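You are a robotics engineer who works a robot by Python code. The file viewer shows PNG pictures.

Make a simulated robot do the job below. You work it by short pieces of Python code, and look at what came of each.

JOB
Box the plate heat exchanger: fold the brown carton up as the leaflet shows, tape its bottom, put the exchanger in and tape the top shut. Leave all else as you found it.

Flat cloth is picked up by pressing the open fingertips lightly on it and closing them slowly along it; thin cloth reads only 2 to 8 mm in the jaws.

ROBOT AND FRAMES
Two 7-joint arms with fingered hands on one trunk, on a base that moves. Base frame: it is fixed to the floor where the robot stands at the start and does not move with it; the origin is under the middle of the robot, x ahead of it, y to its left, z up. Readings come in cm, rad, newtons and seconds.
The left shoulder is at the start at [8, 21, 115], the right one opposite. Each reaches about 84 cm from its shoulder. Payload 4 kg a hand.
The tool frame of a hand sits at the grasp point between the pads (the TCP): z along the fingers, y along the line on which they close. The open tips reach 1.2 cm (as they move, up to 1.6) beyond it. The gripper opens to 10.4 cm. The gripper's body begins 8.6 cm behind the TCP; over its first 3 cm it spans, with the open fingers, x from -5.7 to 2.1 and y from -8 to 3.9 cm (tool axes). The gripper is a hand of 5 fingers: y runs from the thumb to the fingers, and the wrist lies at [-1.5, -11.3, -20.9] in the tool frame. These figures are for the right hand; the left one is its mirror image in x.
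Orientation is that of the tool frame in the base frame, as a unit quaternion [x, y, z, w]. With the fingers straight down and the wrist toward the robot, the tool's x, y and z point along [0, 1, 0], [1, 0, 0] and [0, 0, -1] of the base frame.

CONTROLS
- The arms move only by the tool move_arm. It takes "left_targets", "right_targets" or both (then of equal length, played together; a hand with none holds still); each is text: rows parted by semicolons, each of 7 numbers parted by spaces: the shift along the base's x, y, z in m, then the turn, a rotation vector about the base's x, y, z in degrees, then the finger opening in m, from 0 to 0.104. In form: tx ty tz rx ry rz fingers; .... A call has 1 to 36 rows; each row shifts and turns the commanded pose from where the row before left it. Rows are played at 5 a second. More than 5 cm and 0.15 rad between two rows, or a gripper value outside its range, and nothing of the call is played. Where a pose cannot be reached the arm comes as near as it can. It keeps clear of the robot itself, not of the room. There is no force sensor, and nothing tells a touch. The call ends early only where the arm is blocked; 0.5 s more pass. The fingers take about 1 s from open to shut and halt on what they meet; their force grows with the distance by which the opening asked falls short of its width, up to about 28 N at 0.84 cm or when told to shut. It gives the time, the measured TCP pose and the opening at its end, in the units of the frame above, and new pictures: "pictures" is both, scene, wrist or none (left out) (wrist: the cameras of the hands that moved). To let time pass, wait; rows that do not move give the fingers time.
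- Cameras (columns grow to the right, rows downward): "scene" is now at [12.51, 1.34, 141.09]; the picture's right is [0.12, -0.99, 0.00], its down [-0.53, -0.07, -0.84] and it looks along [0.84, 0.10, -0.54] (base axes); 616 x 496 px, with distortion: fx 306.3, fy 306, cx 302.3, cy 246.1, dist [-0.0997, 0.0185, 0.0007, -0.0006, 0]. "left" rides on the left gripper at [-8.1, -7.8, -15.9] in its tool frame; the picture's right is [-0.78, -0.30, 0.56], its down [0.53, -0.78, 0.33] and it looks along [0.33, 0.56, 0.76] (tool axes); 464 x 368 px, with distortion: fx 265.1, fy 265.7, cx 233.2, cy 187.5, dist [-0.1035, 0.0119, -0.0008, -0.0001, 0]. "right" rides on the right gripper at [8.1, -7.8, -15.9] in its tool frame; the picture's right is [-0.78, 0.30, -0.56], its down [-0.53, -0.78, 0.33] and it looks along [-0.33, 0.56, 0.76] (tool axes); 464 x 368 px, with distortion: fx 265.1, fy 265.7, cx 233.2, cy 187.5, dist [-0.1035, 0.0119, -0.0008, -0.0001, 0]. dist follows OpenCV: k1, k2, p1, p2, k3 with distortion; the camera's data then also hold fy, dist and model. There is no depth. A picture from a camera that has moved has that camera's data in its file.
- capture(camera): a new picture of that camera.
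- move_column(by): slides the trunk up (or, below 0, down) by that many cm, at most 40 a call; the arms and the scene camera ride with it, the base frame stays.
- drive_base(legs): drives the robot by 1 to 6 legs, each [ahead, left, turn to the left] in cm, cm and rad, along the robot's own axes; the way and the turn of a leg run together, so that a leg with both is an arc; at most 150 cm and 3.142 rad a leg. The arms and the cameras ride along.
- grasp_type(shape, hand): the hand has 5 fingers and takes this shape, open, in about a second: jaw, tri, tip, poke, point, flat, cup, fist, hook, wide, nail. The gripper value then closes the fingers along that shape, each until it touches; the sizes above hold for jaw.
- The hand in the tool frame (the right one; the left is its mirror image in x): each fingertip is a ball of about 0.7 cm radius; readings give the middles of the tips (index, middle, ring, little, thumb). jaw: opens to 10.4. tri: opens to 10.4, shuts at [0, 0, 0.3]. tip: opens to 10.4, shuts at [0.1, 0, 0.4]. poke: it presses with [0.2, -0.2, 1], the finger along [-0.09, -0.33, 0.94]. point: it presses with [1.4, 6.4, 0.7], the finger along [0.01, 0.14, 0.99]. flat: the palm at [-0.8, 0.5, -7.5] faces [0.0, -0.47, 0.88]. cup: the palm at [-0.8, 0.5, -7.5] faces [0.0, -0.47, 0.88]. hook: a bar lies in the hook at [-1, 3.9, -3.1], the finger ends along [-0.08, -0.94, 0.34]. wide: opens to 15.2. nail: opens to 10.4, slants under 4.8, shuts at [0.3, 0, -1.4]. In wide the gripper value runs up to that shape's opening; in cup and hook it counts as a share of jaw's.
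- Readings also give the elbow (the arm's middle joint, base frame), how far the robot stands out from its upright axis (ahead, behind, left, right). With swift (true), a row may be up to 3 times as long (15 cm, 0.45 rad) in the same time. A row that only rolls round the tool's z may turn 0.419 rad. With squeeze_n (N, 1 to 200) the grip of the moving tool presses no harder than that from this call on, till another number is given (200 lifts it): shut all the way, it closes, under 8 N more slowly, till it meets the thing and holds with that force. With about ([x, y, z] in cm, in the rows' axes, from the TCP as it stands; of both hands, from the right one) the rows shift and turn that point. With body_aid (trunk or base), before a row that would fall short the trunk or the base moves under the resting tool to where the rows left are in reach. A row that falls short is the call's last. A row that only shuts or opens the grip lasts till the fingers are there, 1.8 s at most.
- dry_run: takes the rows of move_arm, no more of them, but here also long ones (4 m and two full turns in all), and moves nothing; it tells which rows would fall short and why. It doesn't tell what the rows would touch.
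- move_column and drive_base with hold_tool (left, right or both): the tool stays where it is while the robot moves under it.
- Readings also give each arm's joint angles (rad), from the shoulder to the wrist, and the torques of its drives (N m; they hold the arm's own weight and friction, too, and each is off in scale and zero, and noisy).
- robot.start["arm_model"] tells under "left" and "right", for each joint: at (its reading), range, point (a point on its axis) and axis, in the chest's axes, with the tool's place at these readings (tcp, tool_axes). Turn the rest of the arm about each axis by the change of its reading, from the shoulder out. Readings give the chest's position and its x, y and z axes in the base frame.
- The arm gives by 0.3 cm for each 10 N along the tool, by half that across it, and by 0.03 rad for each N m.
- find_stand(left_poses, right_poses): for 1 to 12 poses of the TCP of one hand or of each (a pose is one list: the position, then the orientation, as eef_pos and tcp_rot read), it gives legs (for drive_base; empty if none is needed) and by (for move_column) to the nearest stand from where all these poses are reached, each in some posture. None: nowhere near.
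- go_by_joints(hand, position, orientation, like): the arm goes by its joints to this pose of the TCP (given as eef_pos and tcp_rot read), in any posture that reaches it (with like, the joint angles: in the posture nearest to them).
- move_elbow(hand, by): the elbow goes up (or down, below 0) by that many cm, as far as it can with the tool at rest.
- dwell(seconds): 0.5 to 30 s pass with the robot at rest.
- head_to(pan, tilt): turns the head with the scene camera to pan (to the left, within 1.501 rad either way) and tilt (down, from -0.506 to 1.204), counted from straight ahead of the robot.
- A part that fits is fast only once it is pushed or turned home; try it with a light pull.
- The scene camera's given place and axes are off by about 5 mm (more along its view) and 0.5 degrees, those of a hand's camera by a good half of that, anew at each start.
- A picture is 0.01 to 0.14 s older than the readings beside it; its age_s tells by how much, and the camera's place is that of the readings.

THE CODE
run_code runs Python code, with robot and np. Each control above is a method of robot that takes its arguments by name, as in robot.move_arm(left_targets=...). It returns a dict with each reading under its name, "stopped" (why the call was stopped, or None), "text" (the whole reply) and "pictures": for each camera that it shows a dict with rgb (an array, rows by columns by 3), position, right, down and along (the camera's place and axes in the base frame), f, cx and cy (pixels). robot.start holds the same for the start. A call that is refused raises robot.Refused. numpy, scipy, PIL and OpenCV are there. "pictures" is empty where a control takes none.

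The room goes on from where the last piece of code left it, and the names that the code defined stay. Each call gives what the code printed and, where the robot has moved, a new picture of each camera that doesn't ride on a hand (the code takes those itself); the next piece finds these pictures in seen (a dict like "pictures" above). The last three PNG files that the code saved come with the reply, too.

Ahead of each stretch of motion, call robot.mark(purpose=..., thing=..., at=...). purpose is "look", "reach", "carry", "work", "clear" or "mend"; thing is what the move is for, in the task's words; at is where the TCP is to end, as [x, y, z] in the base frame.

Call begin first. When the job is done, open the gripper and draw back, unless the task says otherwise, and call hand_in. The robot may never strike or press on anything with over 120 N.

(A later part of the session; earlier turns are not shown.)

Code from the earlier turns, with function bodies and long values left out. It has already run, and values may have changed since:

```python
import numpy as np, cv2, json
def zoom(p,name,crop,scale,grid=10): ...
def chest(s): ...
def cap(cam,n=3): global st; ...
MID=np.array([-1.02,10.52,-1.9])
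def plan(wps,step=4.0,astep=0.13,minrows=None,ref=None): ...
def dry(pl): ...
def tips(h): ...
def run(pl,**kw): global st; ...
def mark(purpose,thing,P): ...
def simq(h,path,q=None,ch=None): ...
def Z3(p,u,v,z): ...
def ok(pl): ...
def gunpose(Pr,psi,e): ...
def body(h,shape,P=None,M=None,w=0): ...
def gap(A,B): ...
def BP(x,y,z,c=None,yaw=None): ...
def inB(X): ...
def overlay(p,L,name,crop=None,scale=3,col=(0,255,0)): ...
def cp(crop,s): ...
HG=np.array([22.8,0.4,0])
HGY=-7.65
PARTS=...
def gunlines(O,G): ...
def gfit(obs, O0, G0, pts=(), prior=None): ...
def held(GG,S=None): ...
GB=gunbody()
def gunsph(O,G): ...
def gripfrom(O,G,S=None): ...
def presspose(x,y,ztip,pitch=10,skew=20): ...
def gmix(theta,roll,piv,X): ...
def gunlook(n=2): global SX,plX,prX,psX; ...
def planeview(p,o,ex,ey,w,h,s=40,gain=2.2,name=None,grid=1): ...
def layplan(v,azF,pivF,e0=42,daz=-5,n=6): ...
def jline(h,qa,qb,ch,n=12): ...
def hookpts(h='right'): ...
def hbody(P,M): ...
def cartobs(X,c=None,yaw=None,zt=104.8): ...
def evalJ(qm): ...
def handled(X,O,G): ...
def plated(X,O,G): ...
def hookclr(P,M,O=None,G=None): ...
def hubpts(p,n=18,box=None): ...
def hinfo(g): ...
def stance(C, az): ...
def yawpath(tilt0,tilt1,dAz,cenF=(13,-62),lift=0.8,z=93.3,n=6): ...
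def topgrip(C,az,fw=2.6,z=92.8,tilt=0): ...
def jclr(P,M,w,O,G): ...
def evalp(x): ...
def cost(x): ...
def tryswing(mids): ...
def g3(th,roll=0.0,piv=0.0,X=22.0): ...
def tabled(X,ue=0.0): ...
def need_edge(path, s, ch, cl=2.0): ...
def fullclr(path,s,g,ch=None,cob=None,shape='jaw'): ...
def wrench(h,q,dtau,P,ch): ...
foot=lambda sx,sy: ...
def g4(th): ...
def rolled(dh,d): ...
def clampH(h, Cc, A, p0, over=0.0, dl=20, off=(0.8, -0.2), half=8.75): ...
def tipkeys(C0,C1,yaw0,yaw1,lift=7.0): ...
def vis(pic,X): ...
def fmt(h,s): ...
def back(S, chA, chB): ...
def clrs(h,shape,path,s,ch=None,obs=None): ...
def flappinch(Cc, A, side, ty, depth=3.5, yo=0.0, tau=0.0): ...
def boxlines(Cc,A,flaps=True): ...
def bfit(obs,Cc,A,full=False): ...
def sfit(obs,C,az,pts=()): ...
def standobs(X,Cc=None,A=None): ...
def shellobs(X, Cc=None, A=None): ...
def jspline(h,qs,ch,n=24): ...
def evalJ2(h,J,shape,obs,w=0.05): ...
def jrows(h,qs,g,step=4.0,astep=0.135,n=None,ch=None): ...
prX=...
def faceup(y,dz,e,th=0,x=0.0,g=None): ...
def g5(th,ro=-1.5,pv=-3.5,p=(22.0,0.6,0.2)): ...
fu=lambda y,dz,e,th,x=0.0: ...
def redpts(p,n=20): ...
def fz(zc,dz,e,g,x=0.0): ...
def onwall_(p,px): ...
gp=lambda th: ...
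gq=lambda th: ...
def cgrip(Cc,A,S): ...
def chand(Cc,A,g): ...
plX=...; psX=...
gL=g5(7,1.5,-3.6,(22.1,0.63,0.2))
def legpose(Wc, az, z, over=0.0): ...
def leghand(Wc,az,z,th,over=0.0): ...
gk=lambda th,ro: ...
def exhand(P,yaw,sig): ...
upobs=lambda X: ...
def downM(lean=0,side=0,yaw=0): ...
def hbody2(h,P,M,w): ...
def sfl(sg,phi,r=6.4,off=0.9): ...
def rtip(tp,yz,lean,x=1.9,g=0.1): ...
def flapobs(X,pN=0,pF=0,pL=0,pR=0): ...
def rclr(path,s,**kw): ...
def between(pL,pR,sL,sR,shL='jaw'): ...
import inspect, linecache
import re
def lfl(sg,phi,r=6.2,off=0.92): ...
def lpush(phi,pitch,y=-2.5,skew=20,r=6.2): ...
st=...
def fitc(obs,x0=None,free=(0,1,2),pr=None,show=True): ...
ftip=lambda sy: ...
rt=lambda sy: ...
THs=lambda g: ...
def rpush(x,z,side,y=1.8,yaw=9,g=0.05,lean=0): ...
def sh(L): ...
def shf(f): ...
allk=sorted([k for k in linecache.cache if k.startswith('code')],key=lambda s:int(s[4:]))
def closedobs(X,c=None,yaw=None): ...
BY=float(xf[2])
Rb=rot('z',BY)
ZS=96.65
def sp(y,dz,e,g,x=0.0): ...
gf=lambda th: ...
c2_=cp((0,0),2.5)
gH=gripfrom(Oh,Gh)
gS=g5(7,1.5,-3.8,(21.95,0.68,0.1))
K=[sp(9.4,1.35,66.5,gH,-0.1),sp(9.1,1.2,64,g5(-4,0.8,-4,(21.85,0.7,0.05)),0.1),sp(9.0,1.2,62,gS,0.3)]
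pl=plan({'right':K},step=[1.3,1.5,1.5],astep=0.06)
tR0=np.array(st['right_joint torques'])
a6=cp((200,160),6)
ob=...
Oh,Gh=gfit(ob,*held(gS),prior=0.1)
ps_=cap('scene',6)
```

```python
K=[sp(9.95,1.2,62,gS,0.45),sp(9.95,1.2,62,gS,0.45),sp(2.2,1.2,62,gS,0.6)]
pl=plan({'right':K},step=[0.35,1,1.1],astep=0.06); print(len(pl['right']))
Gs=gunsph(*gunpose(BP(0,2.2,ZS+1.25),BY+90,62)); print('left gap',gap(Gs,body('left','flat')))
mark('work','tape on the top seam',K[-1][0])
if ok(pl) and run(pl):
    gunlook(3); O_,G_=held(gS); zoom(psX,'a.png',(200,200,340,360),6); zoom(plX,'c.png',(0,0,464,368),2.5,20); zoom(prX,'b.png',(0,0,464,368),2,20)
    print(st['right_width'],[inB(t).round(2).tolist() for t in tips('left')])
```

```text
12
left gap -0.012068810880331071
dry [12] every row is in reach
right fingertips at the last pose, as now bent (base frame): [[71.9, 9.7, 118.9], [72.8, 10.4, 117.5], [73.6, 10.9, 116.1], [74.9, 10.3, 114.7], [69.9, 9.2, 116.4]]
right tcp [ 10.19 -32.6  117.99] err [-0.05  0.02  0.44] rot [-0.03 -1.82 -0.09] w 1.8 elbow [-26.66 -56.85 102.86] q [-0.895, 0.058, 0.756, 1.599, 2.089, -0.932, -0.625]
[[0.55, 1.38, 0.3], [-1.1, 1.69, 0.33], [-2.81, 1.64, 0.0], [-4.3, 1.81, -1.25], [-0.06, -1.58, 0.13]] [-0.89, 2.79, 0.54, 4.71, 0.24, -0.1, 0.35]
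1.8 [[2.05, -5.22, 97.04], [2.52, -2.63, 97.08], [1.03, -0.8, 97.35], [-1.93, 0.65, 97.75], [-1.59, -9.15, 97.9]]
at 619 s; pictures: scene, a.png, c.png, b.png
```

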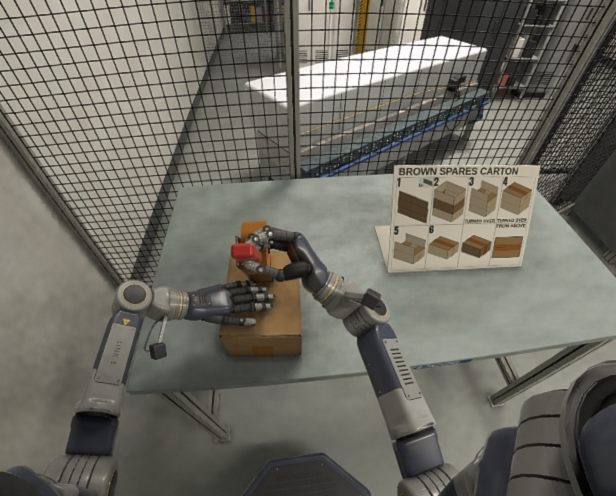

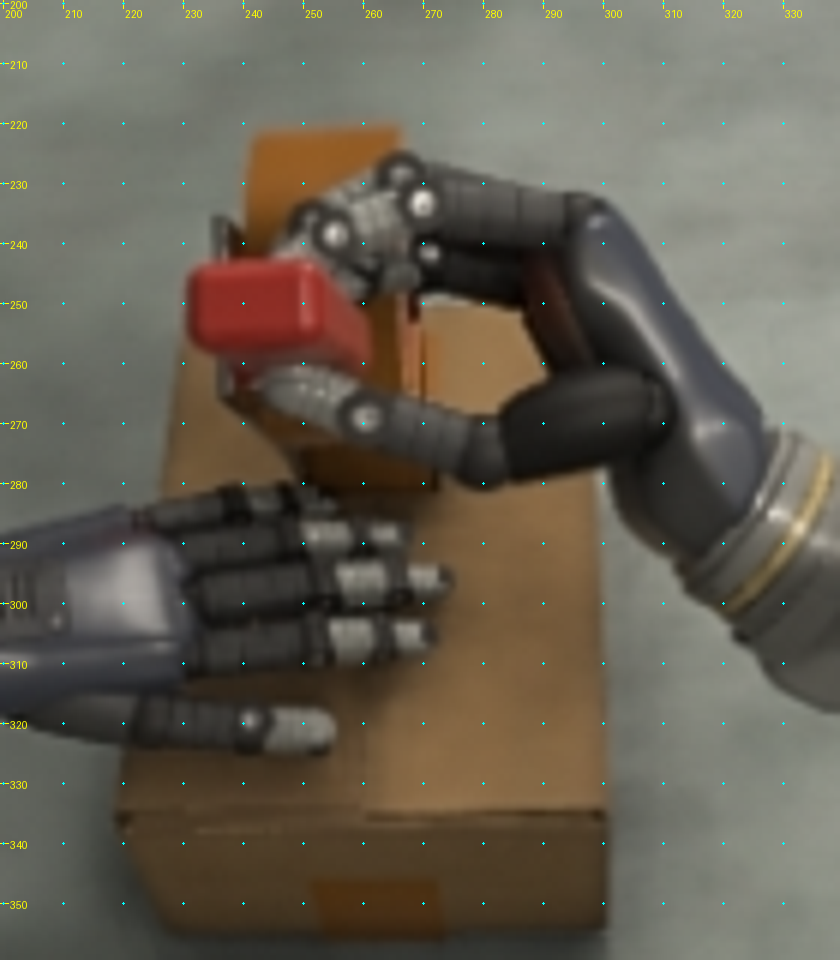

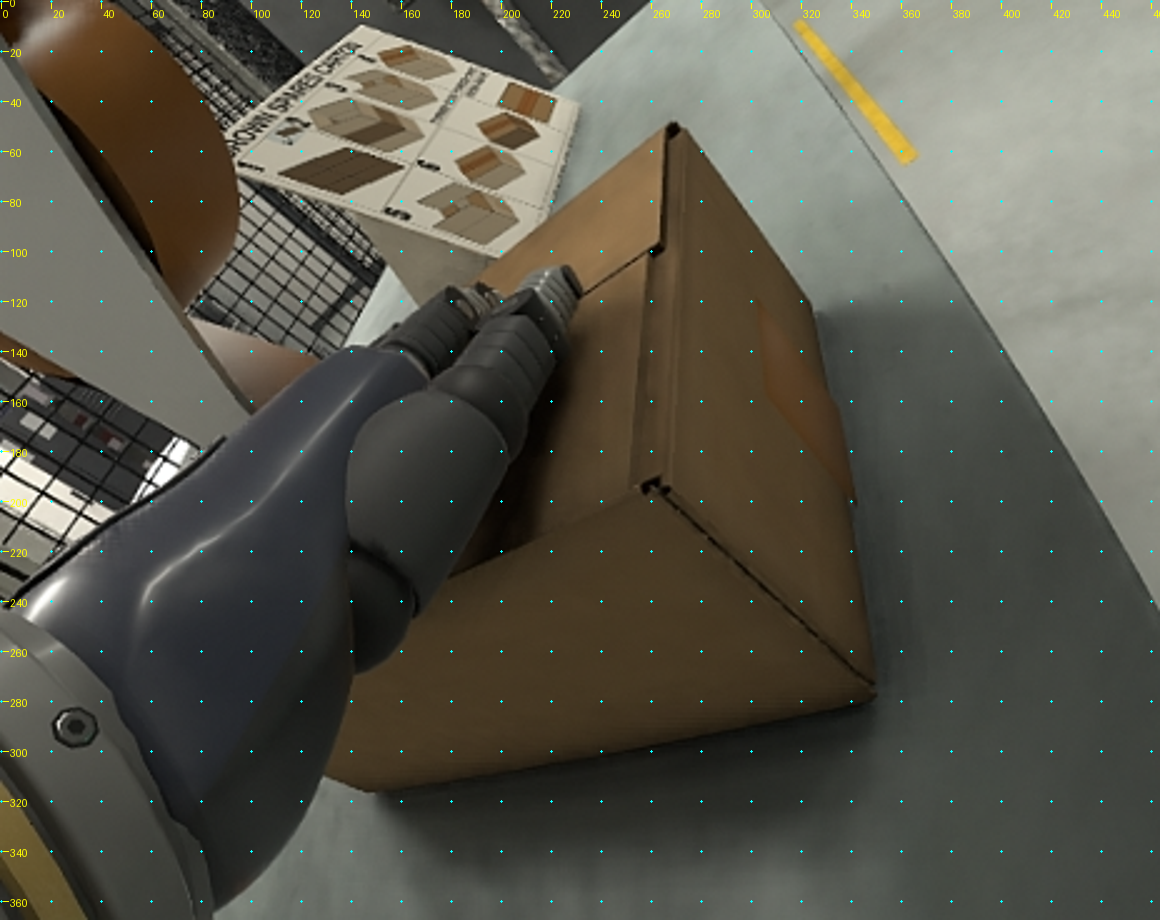

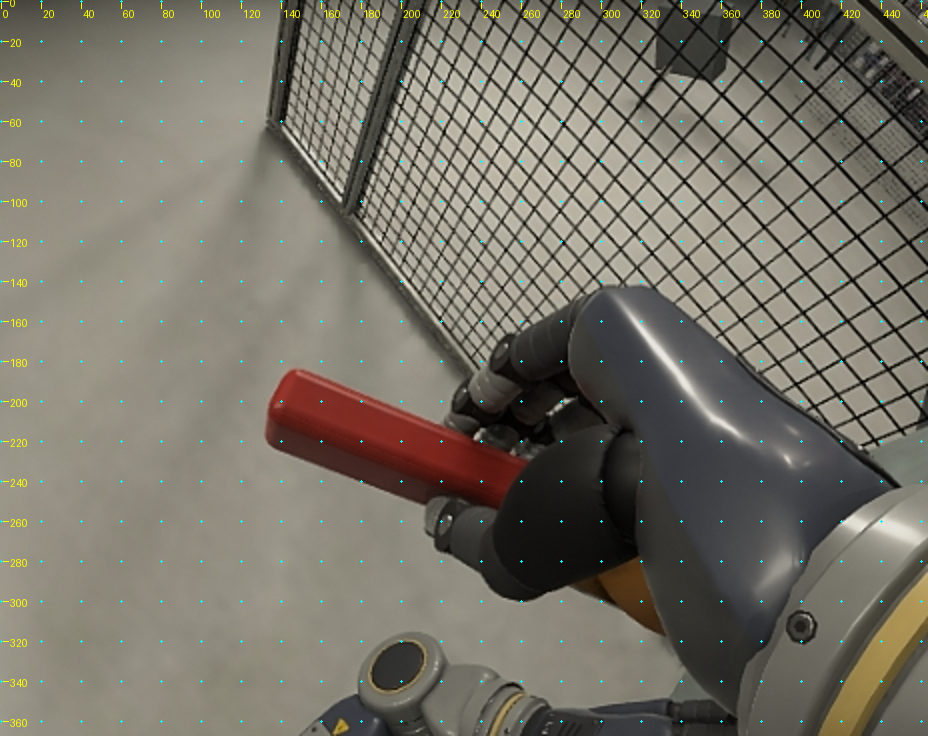

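```python
wl=[presspose(2.2,-3.0,98.2,10,15),presspose(-1.5,-3.2,98.6,11,15),presspose(-5.1,-3.2,98.0,12,15),presspose(-5.3,-3.2,96.3,13,15)]
pN=plan({'left':wl},step=[1.0,2,2,0.9],ref=MID); print(fmt('left',simq('left',pN['left'])))
K=[sp(-11.6,1.2,61,gS,0.6)]
pl=plan({'right':K},step=1.15,astep=0.06); sR=simq('right',pl['right']); print(len(sR),fmt('right',sR))
LB=body('left','flat',*wl[-1]); print([round(gap(gunsph(*held(gS,p[:2])),LB),1) for p in pl['right']])
mark('work','left long flap',wl[-1][0])
if ok(pN) and ok(pl) and run(pN):
    mark('work','tape on the top seam',K[-1][0]); run(pl)
    gunlook(3); zoom(psX,'a.png',(200,220,340,380),6); zoom(plX,'c.png',(0,0,464,368),2.5,20); zoom(prX,'b.png',(0,0,464,368),2,20)
    print(st['right_width'],[inB(t).round(2).tolist() for t in tips('left')])
```

```text
e0.0 m[0.9, 1.6, 1.6, 1.2, 1.0, 0.5, 1.3]
13 e0.0 m[0.9, 0.7, 1.8, 0.6, 0.2, 1.1, 1.8]
[4.4, 3.9, 3.3, 2.8, 2.6, 2.6, 2.8, 3.0, 3.1, 3.5, 4.0, 4.7, 5.4]
dry [8] every row is in reach
left fingertips at the last pose, as now bent (base frame): [[71.4, 15.9, 96.3], [73.9, 16.1, 96.2], [75.2, 18.1, 96.6], [75.8, 21.3, 97.3], [66.5, 18.1, 97.3]]
dry [13] every row is in reach
right fingertips at the last pose, as now bent (base frame): [[58.5, 5.6, 118.7], [59.4, 6.3, 117.4], [60.2, 6.7, 115.9], [61.3, 6.2, 114.5], [56.4, 4.9, 116.6]]
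left tcp [ 12.5  -17.82  91.91] err [ 0.04 -0.02  0.31] rot [-1.01 -0.   -0.27] w 0.0 elbow [-19.71  -4.01 106.31] q [0.948, 0.518, -0.911, 1.265, -1.808, 1.497, 1.592]
right tcp [ -3.99 -31.68 117.41] err [-0.12 -0.09  0.03] rot [-0.47 -0.24 -0.08] w 1.79 elbow [-36.48 -68.31 106.7 ] q [-0.782, -0.454, 0.23, 1.943, 2.594, -0.695, -1.152]
[[0.36, 1.9, 0.4], [-1.08, 1.17, 0.1], [-2.65, 1.2, -0.33], [-4.26, 1.36, -1.32], [1.31, -0.99, -0.02]] [-0.63, 1.68, 1.81, 9.35, 0.83, -1.25, 0.06]
1.79 [[-5.79, -5.55, 97.16], [-5.23, -3.03, 97.12], [-6.8, -1.2, 97.36], [-9.78, 0.19, 97.57], [-9.35, -9.47, 97.97]]
at 625 s; pictures: scene, a.png, c.png, b.png
```

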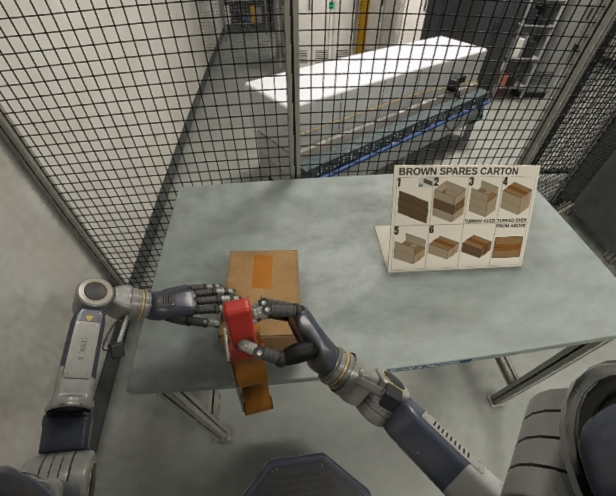

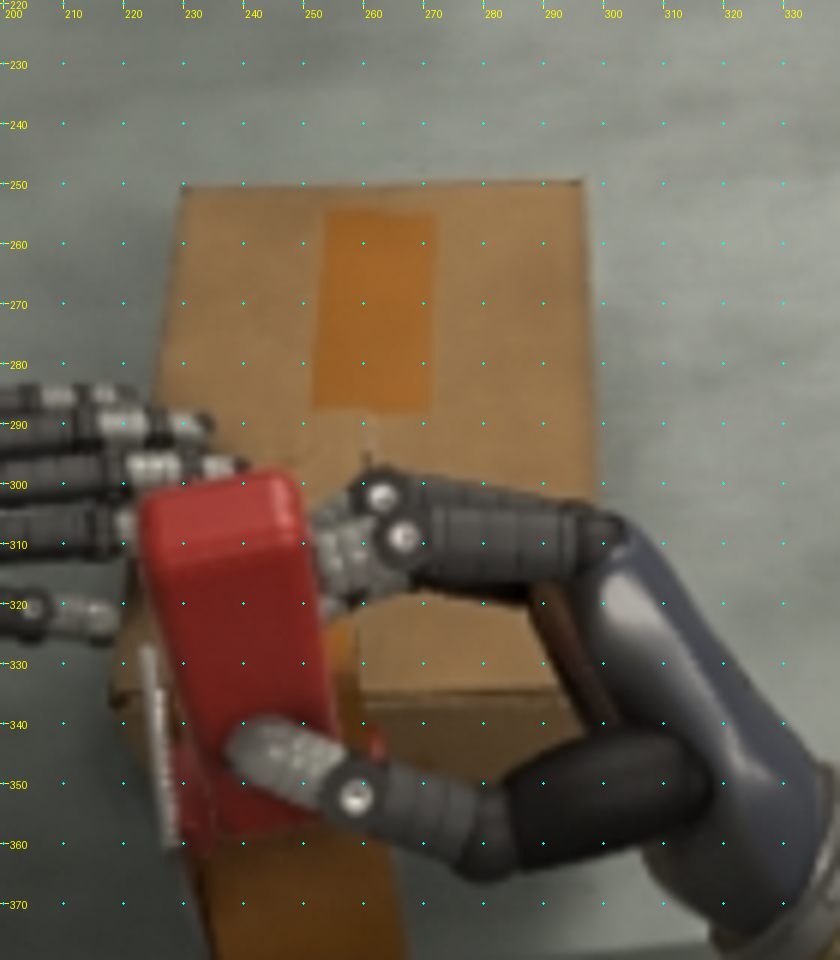

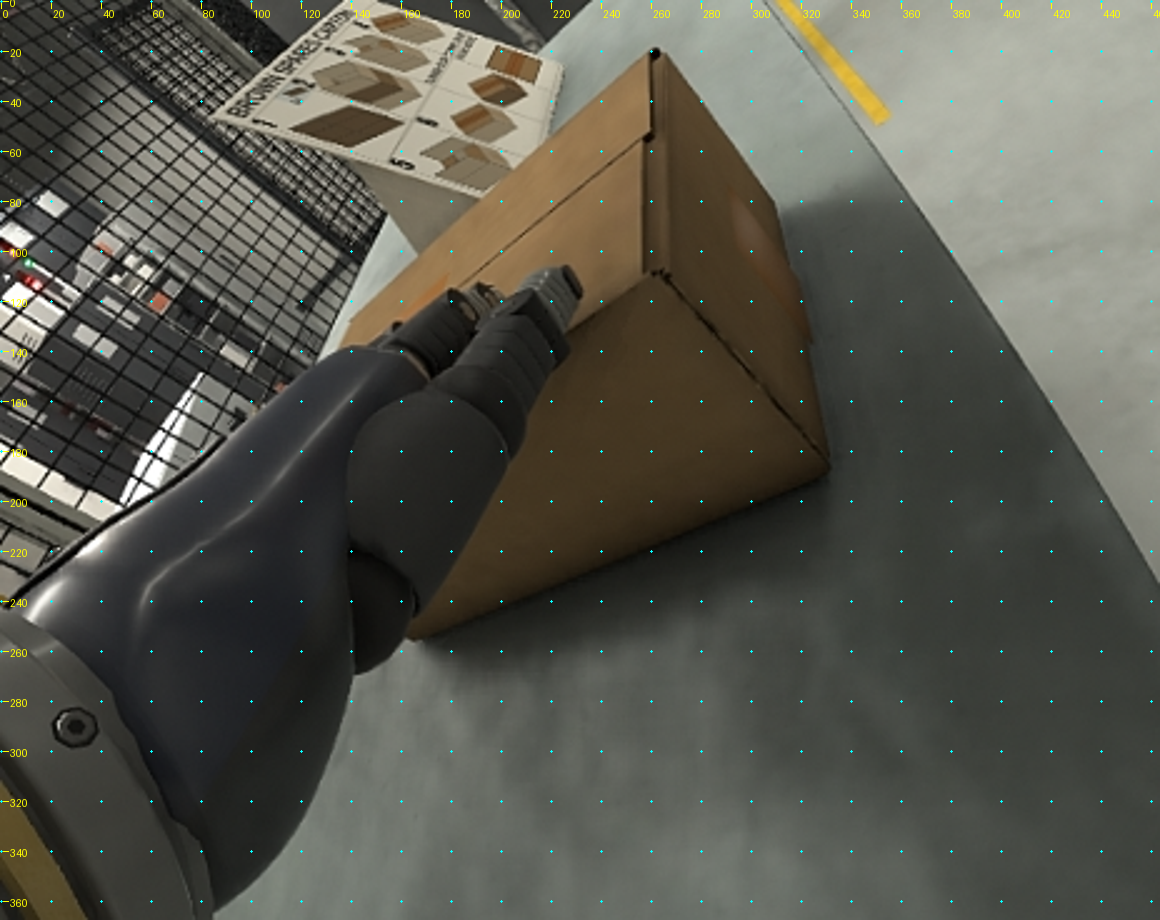

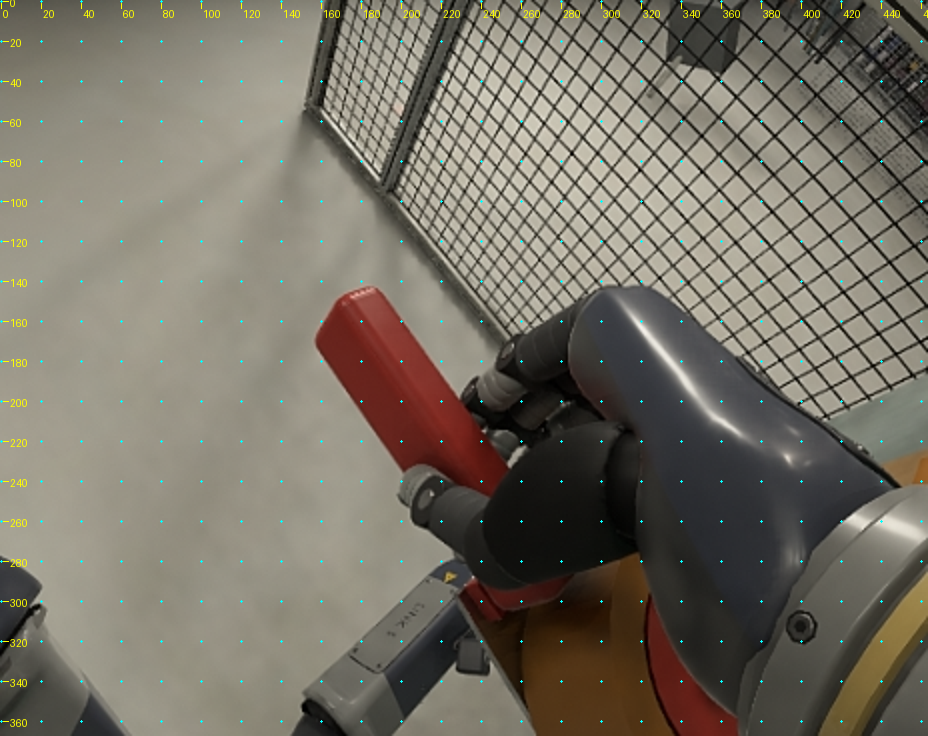

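```python
zoom(psX,'a.png',(205,285,345,425),7)
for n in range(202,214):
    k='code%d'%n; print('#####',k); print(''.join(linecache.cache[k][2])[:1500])
```

```text
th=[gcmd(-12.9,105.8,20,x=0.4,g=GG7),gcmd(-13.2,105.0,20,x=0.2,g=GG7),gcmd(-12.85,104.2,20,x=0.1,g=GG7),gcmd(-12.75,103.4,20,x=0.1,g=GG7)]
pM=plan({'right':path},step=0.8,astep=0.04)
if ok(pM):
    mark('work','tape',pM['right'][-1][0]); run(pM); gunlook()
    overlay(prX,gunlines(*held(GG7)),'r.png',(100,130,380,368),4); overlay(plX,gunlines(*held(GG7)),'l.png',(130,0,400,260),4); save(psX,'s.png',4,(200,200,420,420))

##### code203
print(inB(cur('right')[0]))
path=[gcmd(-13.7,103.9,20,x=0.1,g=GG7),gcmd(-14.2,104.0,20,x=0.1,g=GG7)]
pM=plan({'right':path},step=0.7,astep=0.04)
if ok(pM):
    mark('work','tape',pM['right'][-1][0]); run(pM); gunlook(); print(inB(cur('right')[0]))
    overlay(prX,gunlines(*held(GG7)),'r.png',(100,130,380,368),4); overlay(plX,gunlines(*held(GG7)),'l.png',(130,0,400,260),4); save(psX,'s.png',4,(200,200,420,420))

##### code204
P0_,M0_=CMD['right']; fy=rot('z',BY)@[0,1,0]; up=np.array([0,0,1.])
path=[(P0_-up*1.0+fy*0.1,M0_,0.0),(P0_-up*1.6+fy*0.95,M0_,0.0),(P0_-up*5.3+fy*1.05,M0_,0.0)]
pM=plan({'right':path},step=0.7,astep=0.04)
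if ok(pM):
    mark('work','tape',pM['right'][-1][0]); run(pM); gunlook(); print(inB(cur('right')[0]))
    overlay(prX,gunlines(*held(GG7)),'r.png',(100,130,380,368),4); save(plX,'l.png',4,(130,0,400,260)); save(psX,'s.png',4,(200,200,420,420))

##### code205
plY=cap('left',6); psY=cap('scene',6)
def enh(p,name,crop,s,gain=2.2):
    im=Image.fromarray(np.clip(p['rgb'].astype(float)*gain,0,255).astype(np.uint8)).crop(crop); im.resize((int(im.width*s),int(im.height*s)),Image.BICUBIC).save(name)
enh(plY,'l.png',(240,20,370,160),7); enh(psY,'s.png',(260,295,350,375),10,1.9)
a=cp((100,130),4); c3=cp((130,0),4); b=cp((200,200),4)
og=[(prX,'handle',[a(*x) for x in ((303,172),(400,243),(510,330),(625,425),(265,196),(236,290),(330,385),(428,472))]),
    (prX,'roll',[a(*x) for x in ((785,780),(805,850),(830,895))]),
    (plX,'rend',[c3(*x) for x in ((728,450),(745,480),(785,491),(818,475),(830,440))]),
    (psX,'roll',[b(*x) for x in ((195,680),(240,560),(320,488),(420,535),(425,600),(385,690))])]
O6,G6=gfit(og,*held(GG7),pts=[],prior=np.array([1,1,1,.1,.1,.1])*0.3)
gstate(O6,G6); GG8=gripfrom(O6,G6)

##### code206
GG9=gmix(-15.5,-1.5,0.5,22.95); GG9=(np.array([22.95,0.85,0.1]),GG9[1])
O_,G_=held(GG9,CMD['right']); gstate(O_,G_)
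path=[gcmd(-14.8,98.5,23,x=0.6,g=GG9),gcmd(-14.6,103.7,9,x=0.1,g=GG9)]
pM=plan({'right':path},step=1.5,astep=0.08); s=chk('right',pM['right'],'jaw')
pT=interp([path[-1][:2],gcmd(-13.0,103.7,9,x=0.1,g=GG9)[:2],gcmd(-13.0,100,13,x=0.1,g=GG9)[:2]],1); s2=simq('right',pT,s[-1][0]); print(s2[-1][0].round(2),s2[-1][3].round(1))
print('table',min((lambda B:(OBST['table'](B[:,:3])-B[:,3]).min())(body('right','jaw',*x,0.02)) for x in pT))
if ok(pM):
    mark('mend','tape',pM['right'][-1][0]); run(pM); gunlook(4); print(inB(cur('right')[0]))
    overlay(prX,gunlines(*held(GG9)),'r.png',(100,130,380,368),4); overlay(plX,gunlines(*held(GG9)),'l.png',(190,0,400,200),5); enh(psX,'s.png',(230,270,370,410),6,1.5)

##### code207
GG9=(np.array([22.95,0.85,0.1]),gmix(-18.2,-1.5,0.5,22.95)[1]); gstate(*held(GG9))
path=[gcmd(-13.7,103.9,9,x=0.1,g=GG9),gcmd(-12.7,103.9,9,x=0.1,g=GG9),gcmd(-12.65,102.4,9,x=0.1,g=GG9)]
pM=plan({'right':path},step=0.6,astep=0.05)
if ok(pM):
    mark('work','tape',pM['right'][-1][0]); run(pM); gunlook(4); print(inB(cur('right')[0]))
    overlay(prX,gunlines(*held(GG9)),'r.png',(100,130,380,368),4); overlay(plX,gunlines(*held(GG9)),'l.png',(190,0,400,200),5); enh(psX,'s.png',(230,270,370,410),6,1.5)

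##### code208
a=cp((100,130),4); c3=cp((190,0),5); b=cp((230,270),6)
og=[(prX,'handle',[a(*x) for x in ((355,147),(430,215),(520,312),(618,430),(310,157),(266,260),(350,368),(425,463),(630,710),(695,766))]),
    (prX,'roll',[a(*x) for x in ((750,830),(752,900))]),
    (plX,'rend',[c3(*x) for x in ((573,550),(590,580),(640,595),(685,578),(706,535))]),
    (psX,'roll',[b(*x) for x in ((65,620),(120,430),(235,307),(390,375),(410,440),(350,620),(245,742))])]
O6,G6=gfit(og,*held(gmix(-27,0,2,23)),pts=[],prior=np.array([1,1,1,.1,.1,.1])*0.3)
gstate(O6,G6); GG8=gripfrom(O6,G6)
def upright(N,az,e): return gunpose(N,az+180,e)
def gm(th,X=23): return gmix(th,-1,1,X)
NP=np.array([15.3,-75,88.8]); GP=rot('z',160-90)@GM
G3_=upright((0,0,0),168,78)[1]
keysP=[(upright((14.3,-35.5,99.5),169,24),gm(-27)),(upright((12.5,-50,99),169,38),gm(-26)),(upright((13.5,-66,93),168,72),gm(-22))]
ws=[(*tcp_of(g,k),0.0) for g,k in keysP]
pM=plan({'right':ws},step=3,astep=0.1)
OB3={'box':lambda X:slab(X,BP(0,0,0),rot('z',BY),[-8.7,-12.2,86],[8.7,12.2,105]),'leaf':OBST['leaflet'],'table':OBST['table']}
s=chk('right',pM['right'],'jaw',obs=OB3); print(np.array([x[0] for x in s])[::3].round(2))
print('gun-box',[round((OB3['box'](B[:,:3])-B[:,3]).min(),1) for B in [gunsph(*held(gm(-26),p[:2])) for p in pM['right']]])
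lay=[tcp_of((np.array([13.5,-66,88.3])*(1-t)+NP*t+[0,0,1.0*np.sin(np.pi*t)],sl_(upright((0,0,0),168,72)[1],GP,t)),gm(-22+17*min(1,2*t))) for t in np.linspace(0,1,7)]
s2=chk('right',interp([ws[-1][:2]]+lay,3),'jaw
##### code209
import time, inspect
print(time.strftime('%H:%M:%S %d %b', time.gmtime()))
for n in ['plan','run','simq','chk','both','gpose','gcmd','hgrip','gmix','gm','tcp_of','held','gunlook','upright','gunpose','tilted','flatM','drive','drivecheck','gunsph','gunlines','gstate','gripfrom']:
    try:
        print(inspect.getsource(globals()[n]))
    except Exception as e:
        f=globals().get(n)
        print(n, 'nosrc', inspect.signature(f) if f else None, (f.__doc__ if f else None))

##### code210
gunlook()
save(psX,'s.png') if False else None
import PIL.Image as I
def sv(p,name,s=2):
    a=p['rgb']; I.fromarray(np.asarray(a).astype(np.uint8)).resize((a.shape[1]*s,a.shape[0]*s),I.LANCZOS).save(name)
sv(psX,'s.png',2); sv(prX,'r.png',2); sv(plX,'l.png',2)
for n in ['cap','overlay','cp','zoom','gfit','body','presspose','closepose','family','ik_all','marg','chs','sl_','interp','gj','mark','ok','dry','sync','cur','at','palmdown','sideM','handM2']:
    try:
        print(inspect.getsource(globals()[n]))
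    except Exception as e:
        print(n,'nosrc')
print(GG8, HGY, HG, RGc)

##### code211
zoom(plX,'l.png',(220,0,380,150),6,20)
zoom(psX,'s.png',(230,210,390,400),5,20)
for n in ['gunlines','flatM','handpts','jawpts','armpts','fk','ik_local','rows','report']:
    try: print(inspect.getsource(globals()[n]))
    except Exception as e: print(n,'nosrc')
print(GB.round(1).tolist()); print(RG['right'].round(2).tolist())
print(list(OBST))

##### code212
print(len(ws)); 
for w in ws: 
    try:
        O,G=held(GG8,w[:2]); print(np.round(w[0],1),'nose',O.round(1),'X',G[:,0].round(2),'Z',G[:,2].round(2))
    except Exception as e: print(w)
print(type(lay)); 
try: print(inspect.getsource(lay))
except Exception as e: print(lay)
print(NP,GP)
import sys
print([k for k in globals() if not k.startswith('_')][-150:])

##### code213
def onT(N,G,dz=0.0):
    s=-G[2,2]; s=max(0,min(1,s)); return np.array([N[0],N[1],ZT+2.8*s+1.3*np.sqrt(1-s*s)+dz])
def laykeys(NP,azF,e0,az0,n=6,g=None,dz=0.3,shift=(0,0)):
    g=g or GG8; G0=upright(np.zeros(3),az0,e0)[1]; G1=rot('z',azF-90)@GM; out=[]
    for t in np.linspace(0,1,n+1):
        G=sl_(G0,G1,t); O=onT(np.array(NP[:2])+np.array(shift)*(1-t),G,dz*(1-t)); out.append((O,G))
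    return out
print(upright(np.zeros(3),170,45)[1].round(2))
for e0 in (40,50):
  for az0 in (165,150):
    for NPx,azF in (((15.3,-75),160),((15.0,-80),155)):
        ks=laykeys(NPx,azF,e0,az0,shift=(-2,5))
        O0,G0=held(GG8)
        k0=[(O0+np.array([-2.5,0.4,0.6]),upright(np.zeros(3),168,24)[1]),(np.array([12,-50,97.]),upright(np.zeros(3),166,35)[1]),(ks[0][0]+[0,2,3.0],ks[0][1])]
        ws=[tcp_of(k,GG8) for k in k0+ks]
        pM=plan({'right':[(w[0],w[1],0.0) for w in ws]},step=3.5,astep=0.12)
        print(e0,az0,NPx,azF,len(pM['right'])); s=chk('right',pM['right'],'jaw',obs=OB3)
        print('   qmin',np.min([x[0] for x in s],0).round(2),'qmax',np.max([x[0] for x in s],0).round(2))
at 625 s; pictures: a.png
```

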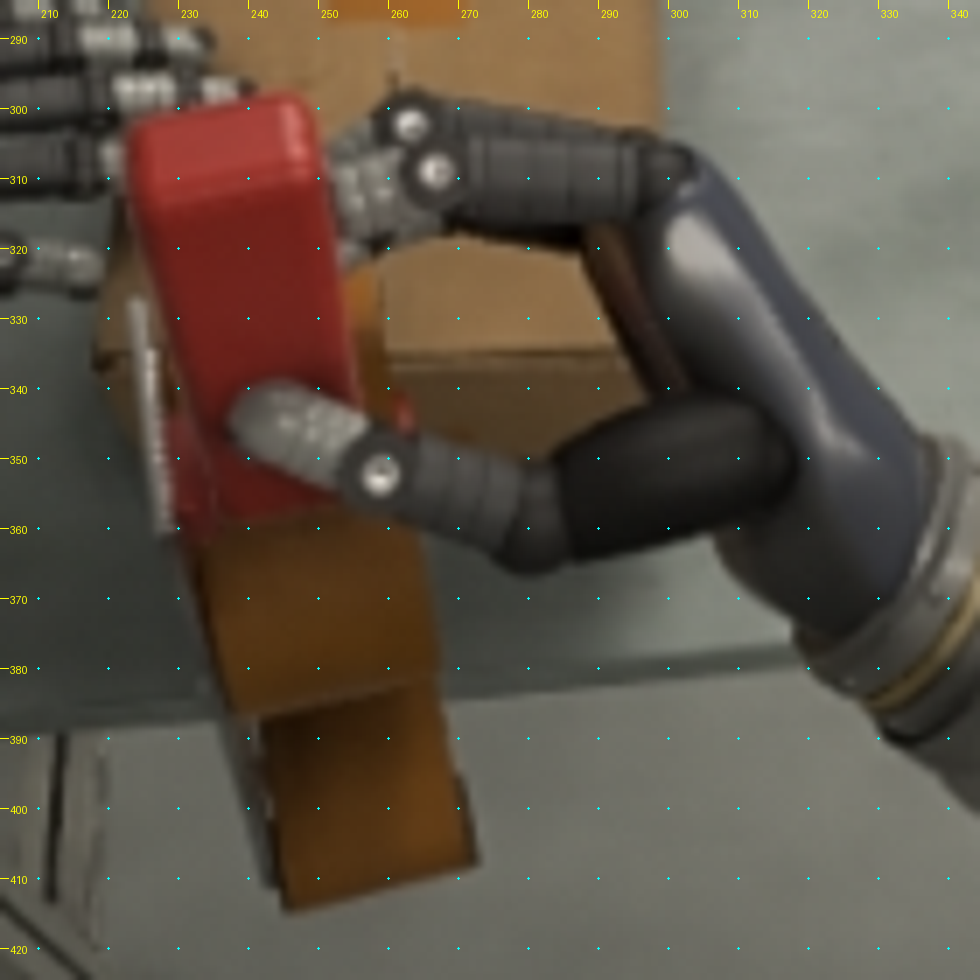

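```python
a7=cp((205,285),7); b2=cp((0,0),2)
ob=[(prX,'handle',[b2(*x) for x in ((376,290),(430,360),(470,412),(345,296),(316,342),(360,404),(398,460))]),
    (psX,'handle',[a7(*x) for x in ((140,122),(210,104),(290,93),(127,175),(160,300),(200,440),(325,170),(350,370))]),
    (psX,'roller',[a7(*x) for x in ((290,912),(380,890),(475,866),(462,790))]),(psX,'roll',[a7(*x) for x in ((240,715),(330,700),(430,680))]),
    (prX,'roll',[b2(*x) for x in ((522,640),(528,700))])]
Oh,Gh=gfit(ob,*held(g5(-33,0,-4,(22,0.7,0))),prior=0.05); gH3=gripfrom(Oh,Gh)
print('roller in box',inB(Oh).round(2),'Z in box',(Rb.T@Gh[:,2]).round(3),'e',np.degrees(np.arctan2(Gh[2,0],-(Rb.T@Gh[:,0])[1])))
overlay(psX,gunlines(Oh,Gh),'a.png',(205,285,345,425),7); overlay(prX,gunlines(Oh,Gh),'b.png',scale=2)
T=tips('right'); print(((T-Oh)@Gh).round(2)); print(HG,HGY, PARTS['handle'].round(2).tolist())
ps_=cap('scene',6); planeview(ps_,BP(-10,14,96.7),Rb[:,0],-Rb[:,1],20,28,s=30,gain=1.4,name='c.png')
```

```text
1, 1.32, 0.93], [16.66, 2.05, 0.91], [17.25, 1.62, 0.9], [16.54, 1.54, 0.89], [16.99, 2.06, 0.88], [17.01, 1.4, 0.86], [16.57, 1.86, 0.85], [17.18, 1.82, 0.84], [16.72, 1.45, 0.83], [16.81, 2.0, 0.81], [17.1, 1.57, 0.8], [16.62, 1.69, 0.79], [17.02, 1.9, 0.78], [16.88, 1.52, 0.76], [16.75, 1.84, 0.75], [17.01, 1.72, 0.74], [16.81, 1.67, 0.73], [17.37, 1.65, 1.22], [16.94, 2.22, 1.22], [16.87, 1.72, 1.72], [16.38, 1.79, 1.22], [16.81, 1.23, 1.22], [16.87, 1.72, 0.72], [28.75, -1.0, -0.73], [28.61, -0.85, -0.74], [28.9, -0.89, -0.75], [28.6, -1.08, -0.76], [28.71, -0.69, -0.78], [28.91, -1.1, -0.79], [28.45, -0.91, -0.8], [28.95, -0.73, -0.81], [28.69, -1.23, -0.83], [28.54, -0.66, -0.84], [29.06, -0.99, -0.85], [28.43, -1.1, -0.86], [28.83, -0.57, -0.88], [28.89, -1.26, -0.89], [28.37, -0.78, -0.9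], [29.1, -0.78, -0.91], [28.55, -1.28, -0.93], [28.61, -0.52, -0.94], [29.09, -1.14, -0.95], [28.31, -1.0, -0.96], [28.99, -0.57, -0.98], [28.77, -1.36, -0.99], [28.39, -0.62, -1.0], [29.18, -0.91, -1.01], [28.39, -1.24, -1.03], [28.76, -0.46, -1.04], [29.02, -1.29, -1.05], [28.26, -0.85, -1.06], [29.13, -0.66, -1.08], [28.61, -1.39, -1.09], [28.5, -0.49, -1.1], [29.19, -1.08, -1.11], [28.28, -1.12, -1.13], [28.93, -0.47, -1.14], [28.88, -1.39, -1.15], [28.29, -0.68, -1.16], [29.21, -0.81, -1.18], [28.45, -1.33, -1.19], [28.65, -0.43, -1.2], [29.11, -1.24, -1.21], [28.23, -0.95, -1.23], [29.08, -0.56, -1.24], [28.71, -1.42, -1.25], [28.4, -0.54, -1.26], [29.22, -0.98, -1.28], [28.32, -1.21, -1.29], [28.83, -0.44, -1.3], [28.98, -1.34, -1.31], [28.26, -0.78, -1.33], [29.16, -0.71, -1.34], [28.55, -1.37, -1.35], [28.56, -0.47, -1.36], [29.15, -1.13, -1.38], [28.27, -1.05, -1.39], [28.97, -0.52, -1.4], [28.81, -1.37, -1.41], [28.36, -0.65, -1.43], [29.17, -0.88, -1.44], [28.43, -1.25, -1.45], [28.72, -0.48, -1.46], [29.02, -1.23, -1.48], [28.31, -0.89, -1.49], [29.05, -0.67, -1.5], [28.66, -1.32, -1.51], [28.51, -0.59, -1.53], [29.1, -1.02, -1.54], [28.4, -1.1, -1.55], [28.85, -0.58, -1.56], [28.86, -1.24, -1.58], [28.42, -0.78, -1.59], [29.03, -0.82, -1.6], [28.58, -1.19, -1.61], [28.66, -0.64, -1.63], [28.95, -1.08, -1.64], [28.48, -0.96, -1.65], [28.87, -0.74, -1.66], [28.74, -1.13, -1.68], [28.6, -0.8, -1.69], [28.86, -0.93, -1.7], [28.67, -0.97, -1.71], [29.22, -0.99, -1.22], [28.79, -0.43, -1.22], [28.73, -0.92, -0.72], [28.23, -0.85, -1.22], [28.66, -1.42, -1.22], [28.73, -0.92, -1.72], [28.75, -1.0, 1.71], [28.61, -0.85, 1.7], [28.9, -0.89, 1.69], [28.6, -1.08, 1.68], [28.71, -0.69, 1.66], [28.91, -1.1, 1.65], [28.45, -0.91, 1.64], [28.95, -0.73, 1.63], [28.69, -1.23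, 1.61], [28.54, -0.66, 1.6], [29.06, -0.99, 1.59], [28.43, -1.1, 1.58], [28.83, -0.57, 1.56], [28.89, -1.26, 1.55], [28.37, -0.78, 1.54], [29.1, -0.78, 1.53], [28.55, -1.28, 1.51], [28.61, -0.52, 1.5], [29.09, -1.14, 1.49], [28.31, -1.0, 1.48], [28.99, -0.57, 1.46], [28.77, -1.36, 1.45], [28.39, -0.62, 1.44], [29.18, -0.91, 1.43], [28.39, -1.24, 1.41], [28.76, -0.46, 1.4], [29.02, -1.29, 1.39], [28.26, -0.85, 1.38], [29.13, -0.66, 1.36], [28.61, -1.39, 1.35], [28.5, -0.49, 1.34], [29.19, -1.08, 1.33], [28.28, -1.12, 1.31], [28.93, -0.47, 1.3], [28.88, -1.39, 1.29], [28.29, -0.68, 1.28], [29.21, -0.81, 1.26], [28.45, -1.33, 1.25], [28.65, -0.43, 1.24], [29.11, -1.24, 1.23], [28.23, -0.95, 1.21], [29.08, -0.56, 1.2], [28.71, -1.42, 1.19], [28.4, -0.54, 1.18], [29.22, -0.98, 1.16], [28.32, -1.21, 1.15], [28.83, -0.44, 1.14], [28.98, -1.34, 1.13], [28.26, -0.78, 1.11], [29.16, -0.71, 1.1], [28.55, -1.37, 1.09], [28.56, -0.47, 1.08], [29.15, -1.13, 1.06], [28.27, -1.05, 1.05], [28.97, -0.52, 1.04], [28.81, -1.37, 1.03], [28.36, -0.65, 1.01], [29.17, -0.88, 1.0], [28.43, -1.25, 0.99], [28.72, -0.48, 0.98], [29.02, -1.23, 0.96], [28.31, -0.89, 0.95], [29.05, -0.67, 0.94], [28.66, -1.32, 0.93], [28.51, -0.59, 0.91], [29.1, -1.02, 0.9], [28.4, -1.1, 0.89], [28.85, -0.58, 0.88], [28.86, -1.24, 0.86], [28.42, -0.78, 0.85], [29.03, -0.82, 0.84], [28.58, -1.19, 0.83], [28.66, -0.64, 0.81], [28.95, -1.08, 0.8], [28.48, -0.96, 0.79], [28.87, -0.74, 0.78], [28.74, -1.13, 0.76], [28.6, -0.8, 0.75], [28.86, -0.93, 0.74], [28.67, -0.97, 0.73], [29.22, -0.99, 1.22], [28.79, -0.43, 1.22], [28.73, -0.92, 1.72], [28.23, -0.85, 1.22], [28.66, -1.42, 1.22], [28.73, -0.92, 0.72], [28.88, 0.03, -0.73], [28.75, 0.19, -0.74], [29.04, 0.14, -0.75], [28.74, -0.05, -0.76], [28.85, 0.34, -0.78], [29.05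, -0.07, -0.79], [28.59, 0.12, -0.8], [29.09, 0.3, -0.81], [28.83, -0.2, -0.83], [28.68, 0.37, -0.84], [29.2, 0.04, -0.85], [28.56, -0.07, -0.86], [28.97, 0.46, -0.88], [29.03, -0.23, -0.89], [28.51, 0.25, -0.9], [29.23, 0.25, -0.91], [28.68, -0.25, -0.93], [28.75, 0.51, -0.94], [29.22, -0.11, -0.95], [28.44, 0.03, -0.96], [29.13, 0.46, -0.98], [28.91, -0.33, -0.99], [28.53, 0.41, -1.0], [29.32, 0.12, -1.01], [28.53, -0.21, -1.03], [28.9, 0.57, -1.04], [29.16, -0.26, -1.05], [28.4, 0.19, -1.06], [29.27, 0.37, -1.08], [28.75, -0.36, -1.09], [28.63, 0.54, -1.1], [29.33, -0.05, -1.11], [28.41, -0.08, -1.13], [29.07, 0.56, -1.14], [29.02, -0.36, -1.15], [28.43, 0.35, -1.16], [29.35, 0.22, -1.18], [28.58, -0.3, -1.19], [28.79, 0.6, -1.2], [29.25, -0.21, -1.21], [28.37, 0.08, -1.23], [29.21, 0.47, -1.24], [28.85, -0.39, -1.25], [28.54, 0.49, -1.26], [29.36, 0.05, -1.28], [28.46, -0.18, -1.29], [28.97, 0.59, -1.3], [29.12, -0.31, -1.31], [28.4, 0.25, -1.33], [29.3, 0.32, -1.34], [28.69, -0.34, -1.35], [28.7, 0.56, -1.36], [29.29, -0.1, -1.38], [28.41, -0.02, -1.39], [29.11, 0.51, -1.4], [28.95, -0.34, -1.41], [28.5, 0.38, -1.43], [29.31, 0.15, -1.44], [28.57, -0.22, -1.45], [28.86, 0.55, -1.46], [29.16, -0.2, -1.48], [28.44, 0.14, -1.49], [29.19, 0.37, -1.5], [28.8, -0.29, -1.51], [28.65, 0.44, -1.53], [29.24, 0.01, -1.54], [28.53, -0.07, -1.55], [28.99, 0.45, -1.56], [29.0, -0.21, -1.58], [28.56, 0.25, -1.59], [29.17, 0.21, -1.6], [28.71, -0.16, -1.61], [28.8, 0.39, -1.63], [29.09, -0.04, -1.64], [28.61, 0.07, -1.65], [29.01, 0.29, -1.66], [28.88, -0.09, -1.68], [28.74, 0.23, -1.69], [29.0, 0.11, -1.7], [28.81, 0.06, -1.71], [29.36, 0.04, -1.22], [28.93, 0.61, -1.22], [28.87, 0.11, -0.72], [28.37, 0.18, -1.22], [28.8, -0.39, -1.22], [28.87, 0.11, -1.72], [28.88, 0.03, 1.71], [28.75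, 0.19, 1.7], [29.04, 0.14, 1.69], [28.74, -0.05, 1.68], [28.85, 0.34, 1.66], [29.05, -0.07, 1.65], [28.59, 0.12, 1.64], [29.09, 0.3, 1.63], [28.83, -0.2, 1.61], [28.68, 0.37, 1.6], [29.2, 0.04, 1.59], [28.56, -0.07, 1.58], [28.97, 0.46, 1.56], [29.03, -0.23, 1.55], [28.51, 0.25, 1.54], [29.23, 0.25, 1.53], [28.68, -0.25, 1.51], [28.75, 0.51, 1.5], [29.22, -0.11, 1.49], [28.44, 0.03, 1.48], [29.13, 0.46, 1.46], [28.91, -0.33, 1.45], [28.53, 0.41, 1.44], [29.32, 0.12, 1.43], [28.53, -0.21, 1.41], [28.9, 0.57, 1.4], [29.16, -0.26, 1.39], [28.4, 0.19, 1.38], [29.27, 0.37, 1.36], [28.75, -0.36, 1.35], [28.63, 0.54, 1.34], [29.33, -0.05, 1.33], [28.41, -0.08, 1.31], [29.07, 0.56, 1.3], [29.02, -0.36, 1.29], [28.43, 0.35, 1.28], [29.35, 0.22, 1.26], [28.58, -0.3, 1.25], [28.79, 0.6, 1.24], [29.25, -0.21, 1.23], [28.37, 0.08, 1.21], [29.21, 0.47, 1.2], [28.85, -0.39, 1.19], [28.54, 0.49, 1.18], [29.36, 0.05, 1.16], [28.46, -0.18, 1.15], [28.97, 0.59, 1.14], [29.12, -0.31, 1.13], [28.4, 0.25, 1.11], [29.3, 0.32, 1.1], [28.69, -0.34, 1.09], [28.7, 0.56, 1.08], [29.29, -0.1, 1.06], [28.41, -0.02, 1.05], [29.11, 0.51, 1.04], [28.95, -0.34, 1.03], [28.5, 0.38, 1.01], [29.31, 0.15, 1.0], [28.57, -0.22, 0.99], [28.86, 0.55, 0.98], [29.16, -0.2, 0.96], [28.44, 0.14, 0.95], [29.19, 0.37, 0.94], [28.8, -0.29, 0.93], [28.65, 0.44, 0.91], [29.24, 0.01, 0.9], [28.53, -0.07, 0.89], [28.99, 0.45, 0.88], [29.0, -0.21, 0.86], [28.56, 0.25, 0.85], [29.17, 0.21, 0.84], [28.71, -0.16, 0.83], [28.8, 0.39, 0.81], [29.09, -0.04, 0.8], [28.61, 0.07, 0.79], [29.01, 0.29, 0.78], [28.88, -0.09, 0.76], [28.74, 0.23, 0.75], [29.0, 0.11, 0.74], [28.81, 0.06, 0.73], [29.36, 0.04, 1.22], [28.93, 0.61, 1.22], [28.87, 0.11, 1.72], [28.37, 0.18, 1.22], [28.8, -0.39, 1.22], [28.87, 0.11, 0.72]]
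at 625 s; pictures: a.png, b.png, c.png
```

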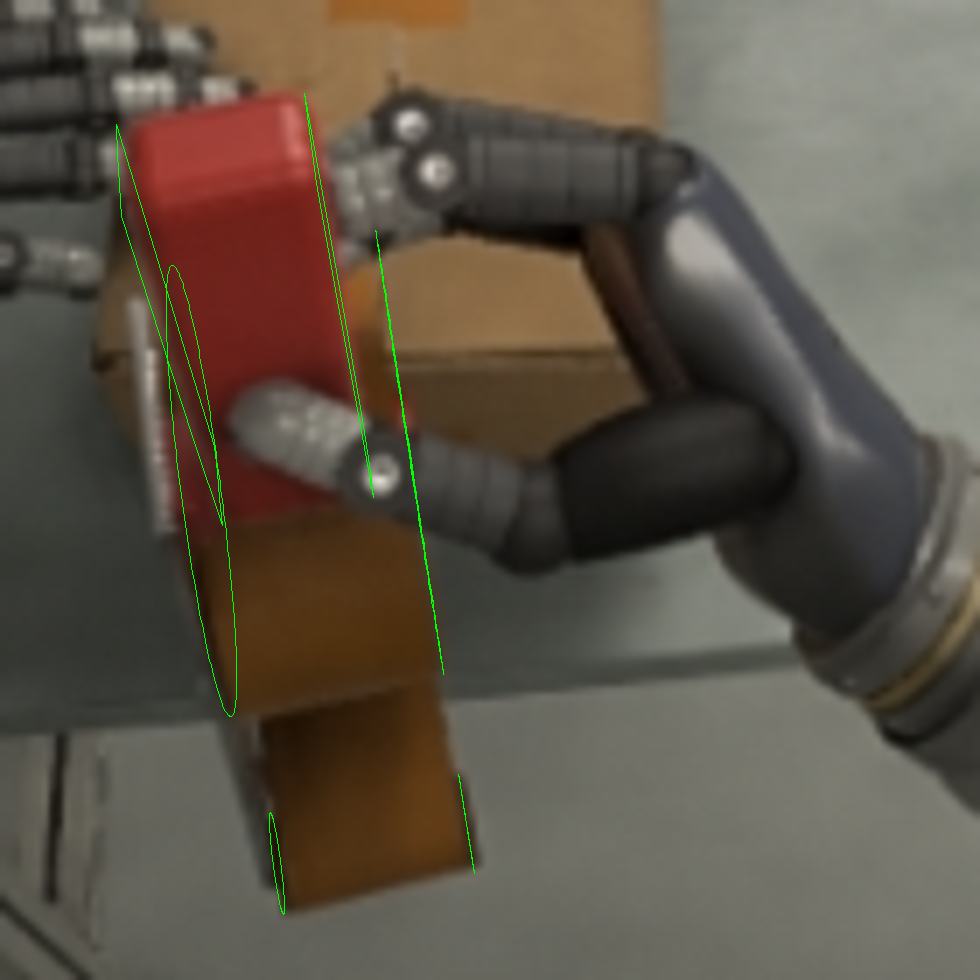

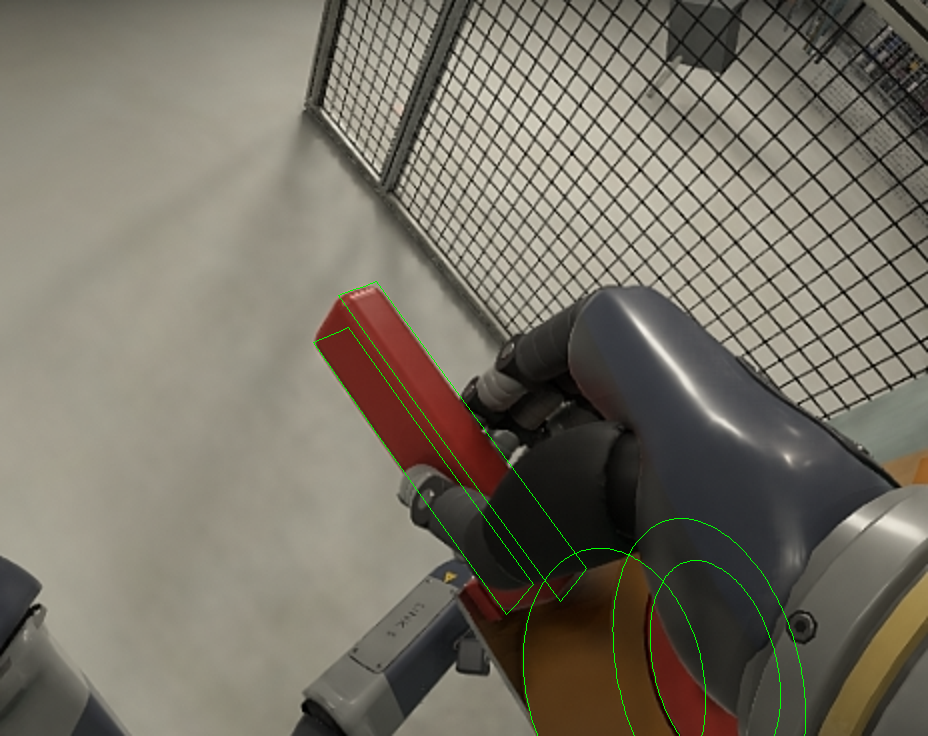

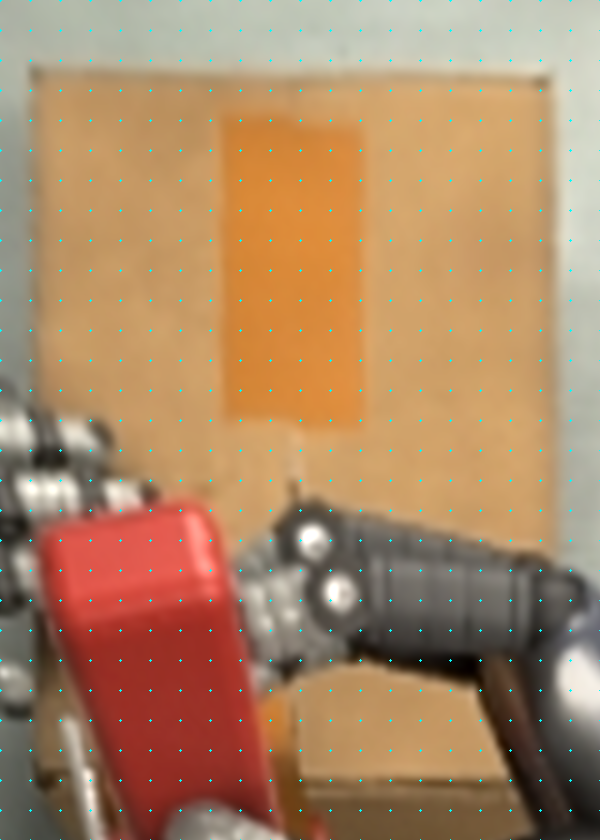

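```python
gH3=gripfrom(Oh,Gh); print(Oh.round(2),'roller in box',inB(Oh).round(2),'Z in box',(Rb.T@Gh[:,2]).round(3),'e',np.degrees(np.arctan2(Gh[2,0],-(Rb.T@Gh[:,0])[1])))
T=tips('right'); print(((T-Oh)@Gh).round(2).tolist()); print(HG,HGY)
print(GB.round(1).tolist())
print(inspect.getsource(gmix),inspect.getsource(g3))
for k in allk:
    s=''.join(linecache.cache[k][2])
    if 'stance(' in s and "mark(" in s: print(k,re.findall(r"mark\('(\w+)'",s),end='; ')
```

```text
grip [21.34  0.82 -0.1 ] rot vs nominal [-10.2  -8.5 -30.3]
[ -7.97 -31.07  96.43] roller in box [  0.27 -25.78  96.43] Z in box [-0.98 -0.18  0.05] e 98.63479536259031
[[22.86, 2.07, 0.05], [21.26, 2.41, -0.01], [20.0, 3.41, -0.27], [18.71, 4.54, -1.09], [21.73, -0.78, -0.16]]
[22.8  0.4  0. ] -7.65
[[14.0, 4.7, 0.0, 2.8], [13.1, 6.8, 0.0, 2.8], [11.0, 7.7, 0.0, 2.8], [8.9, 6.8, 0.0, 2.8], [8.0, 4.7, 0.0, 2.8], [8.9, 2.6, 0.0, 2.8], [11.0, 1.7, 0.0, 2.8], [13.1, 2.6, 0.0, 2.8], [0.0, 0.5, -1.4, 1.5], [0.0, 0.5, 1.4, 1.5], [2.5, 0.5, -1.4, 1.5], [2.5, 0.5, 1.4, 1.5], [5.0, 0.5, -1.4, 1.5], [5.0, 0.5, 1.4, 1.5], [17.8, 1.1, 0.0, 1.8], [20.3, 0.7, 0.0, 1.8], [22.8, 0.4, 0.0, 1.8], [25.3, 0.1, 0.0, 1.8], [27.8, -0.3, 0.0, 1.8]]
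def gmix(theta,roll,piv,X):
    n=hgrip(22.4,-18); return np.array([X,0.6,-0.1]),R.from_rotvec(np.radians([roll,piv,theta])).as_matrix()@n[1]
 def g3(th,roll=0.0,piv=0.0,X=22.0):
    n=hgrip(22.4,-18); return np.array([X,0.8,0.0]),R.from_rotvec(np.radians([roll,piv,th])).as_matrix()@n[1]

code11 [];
at 625 s; pictures: none, as the robot has not moved
```

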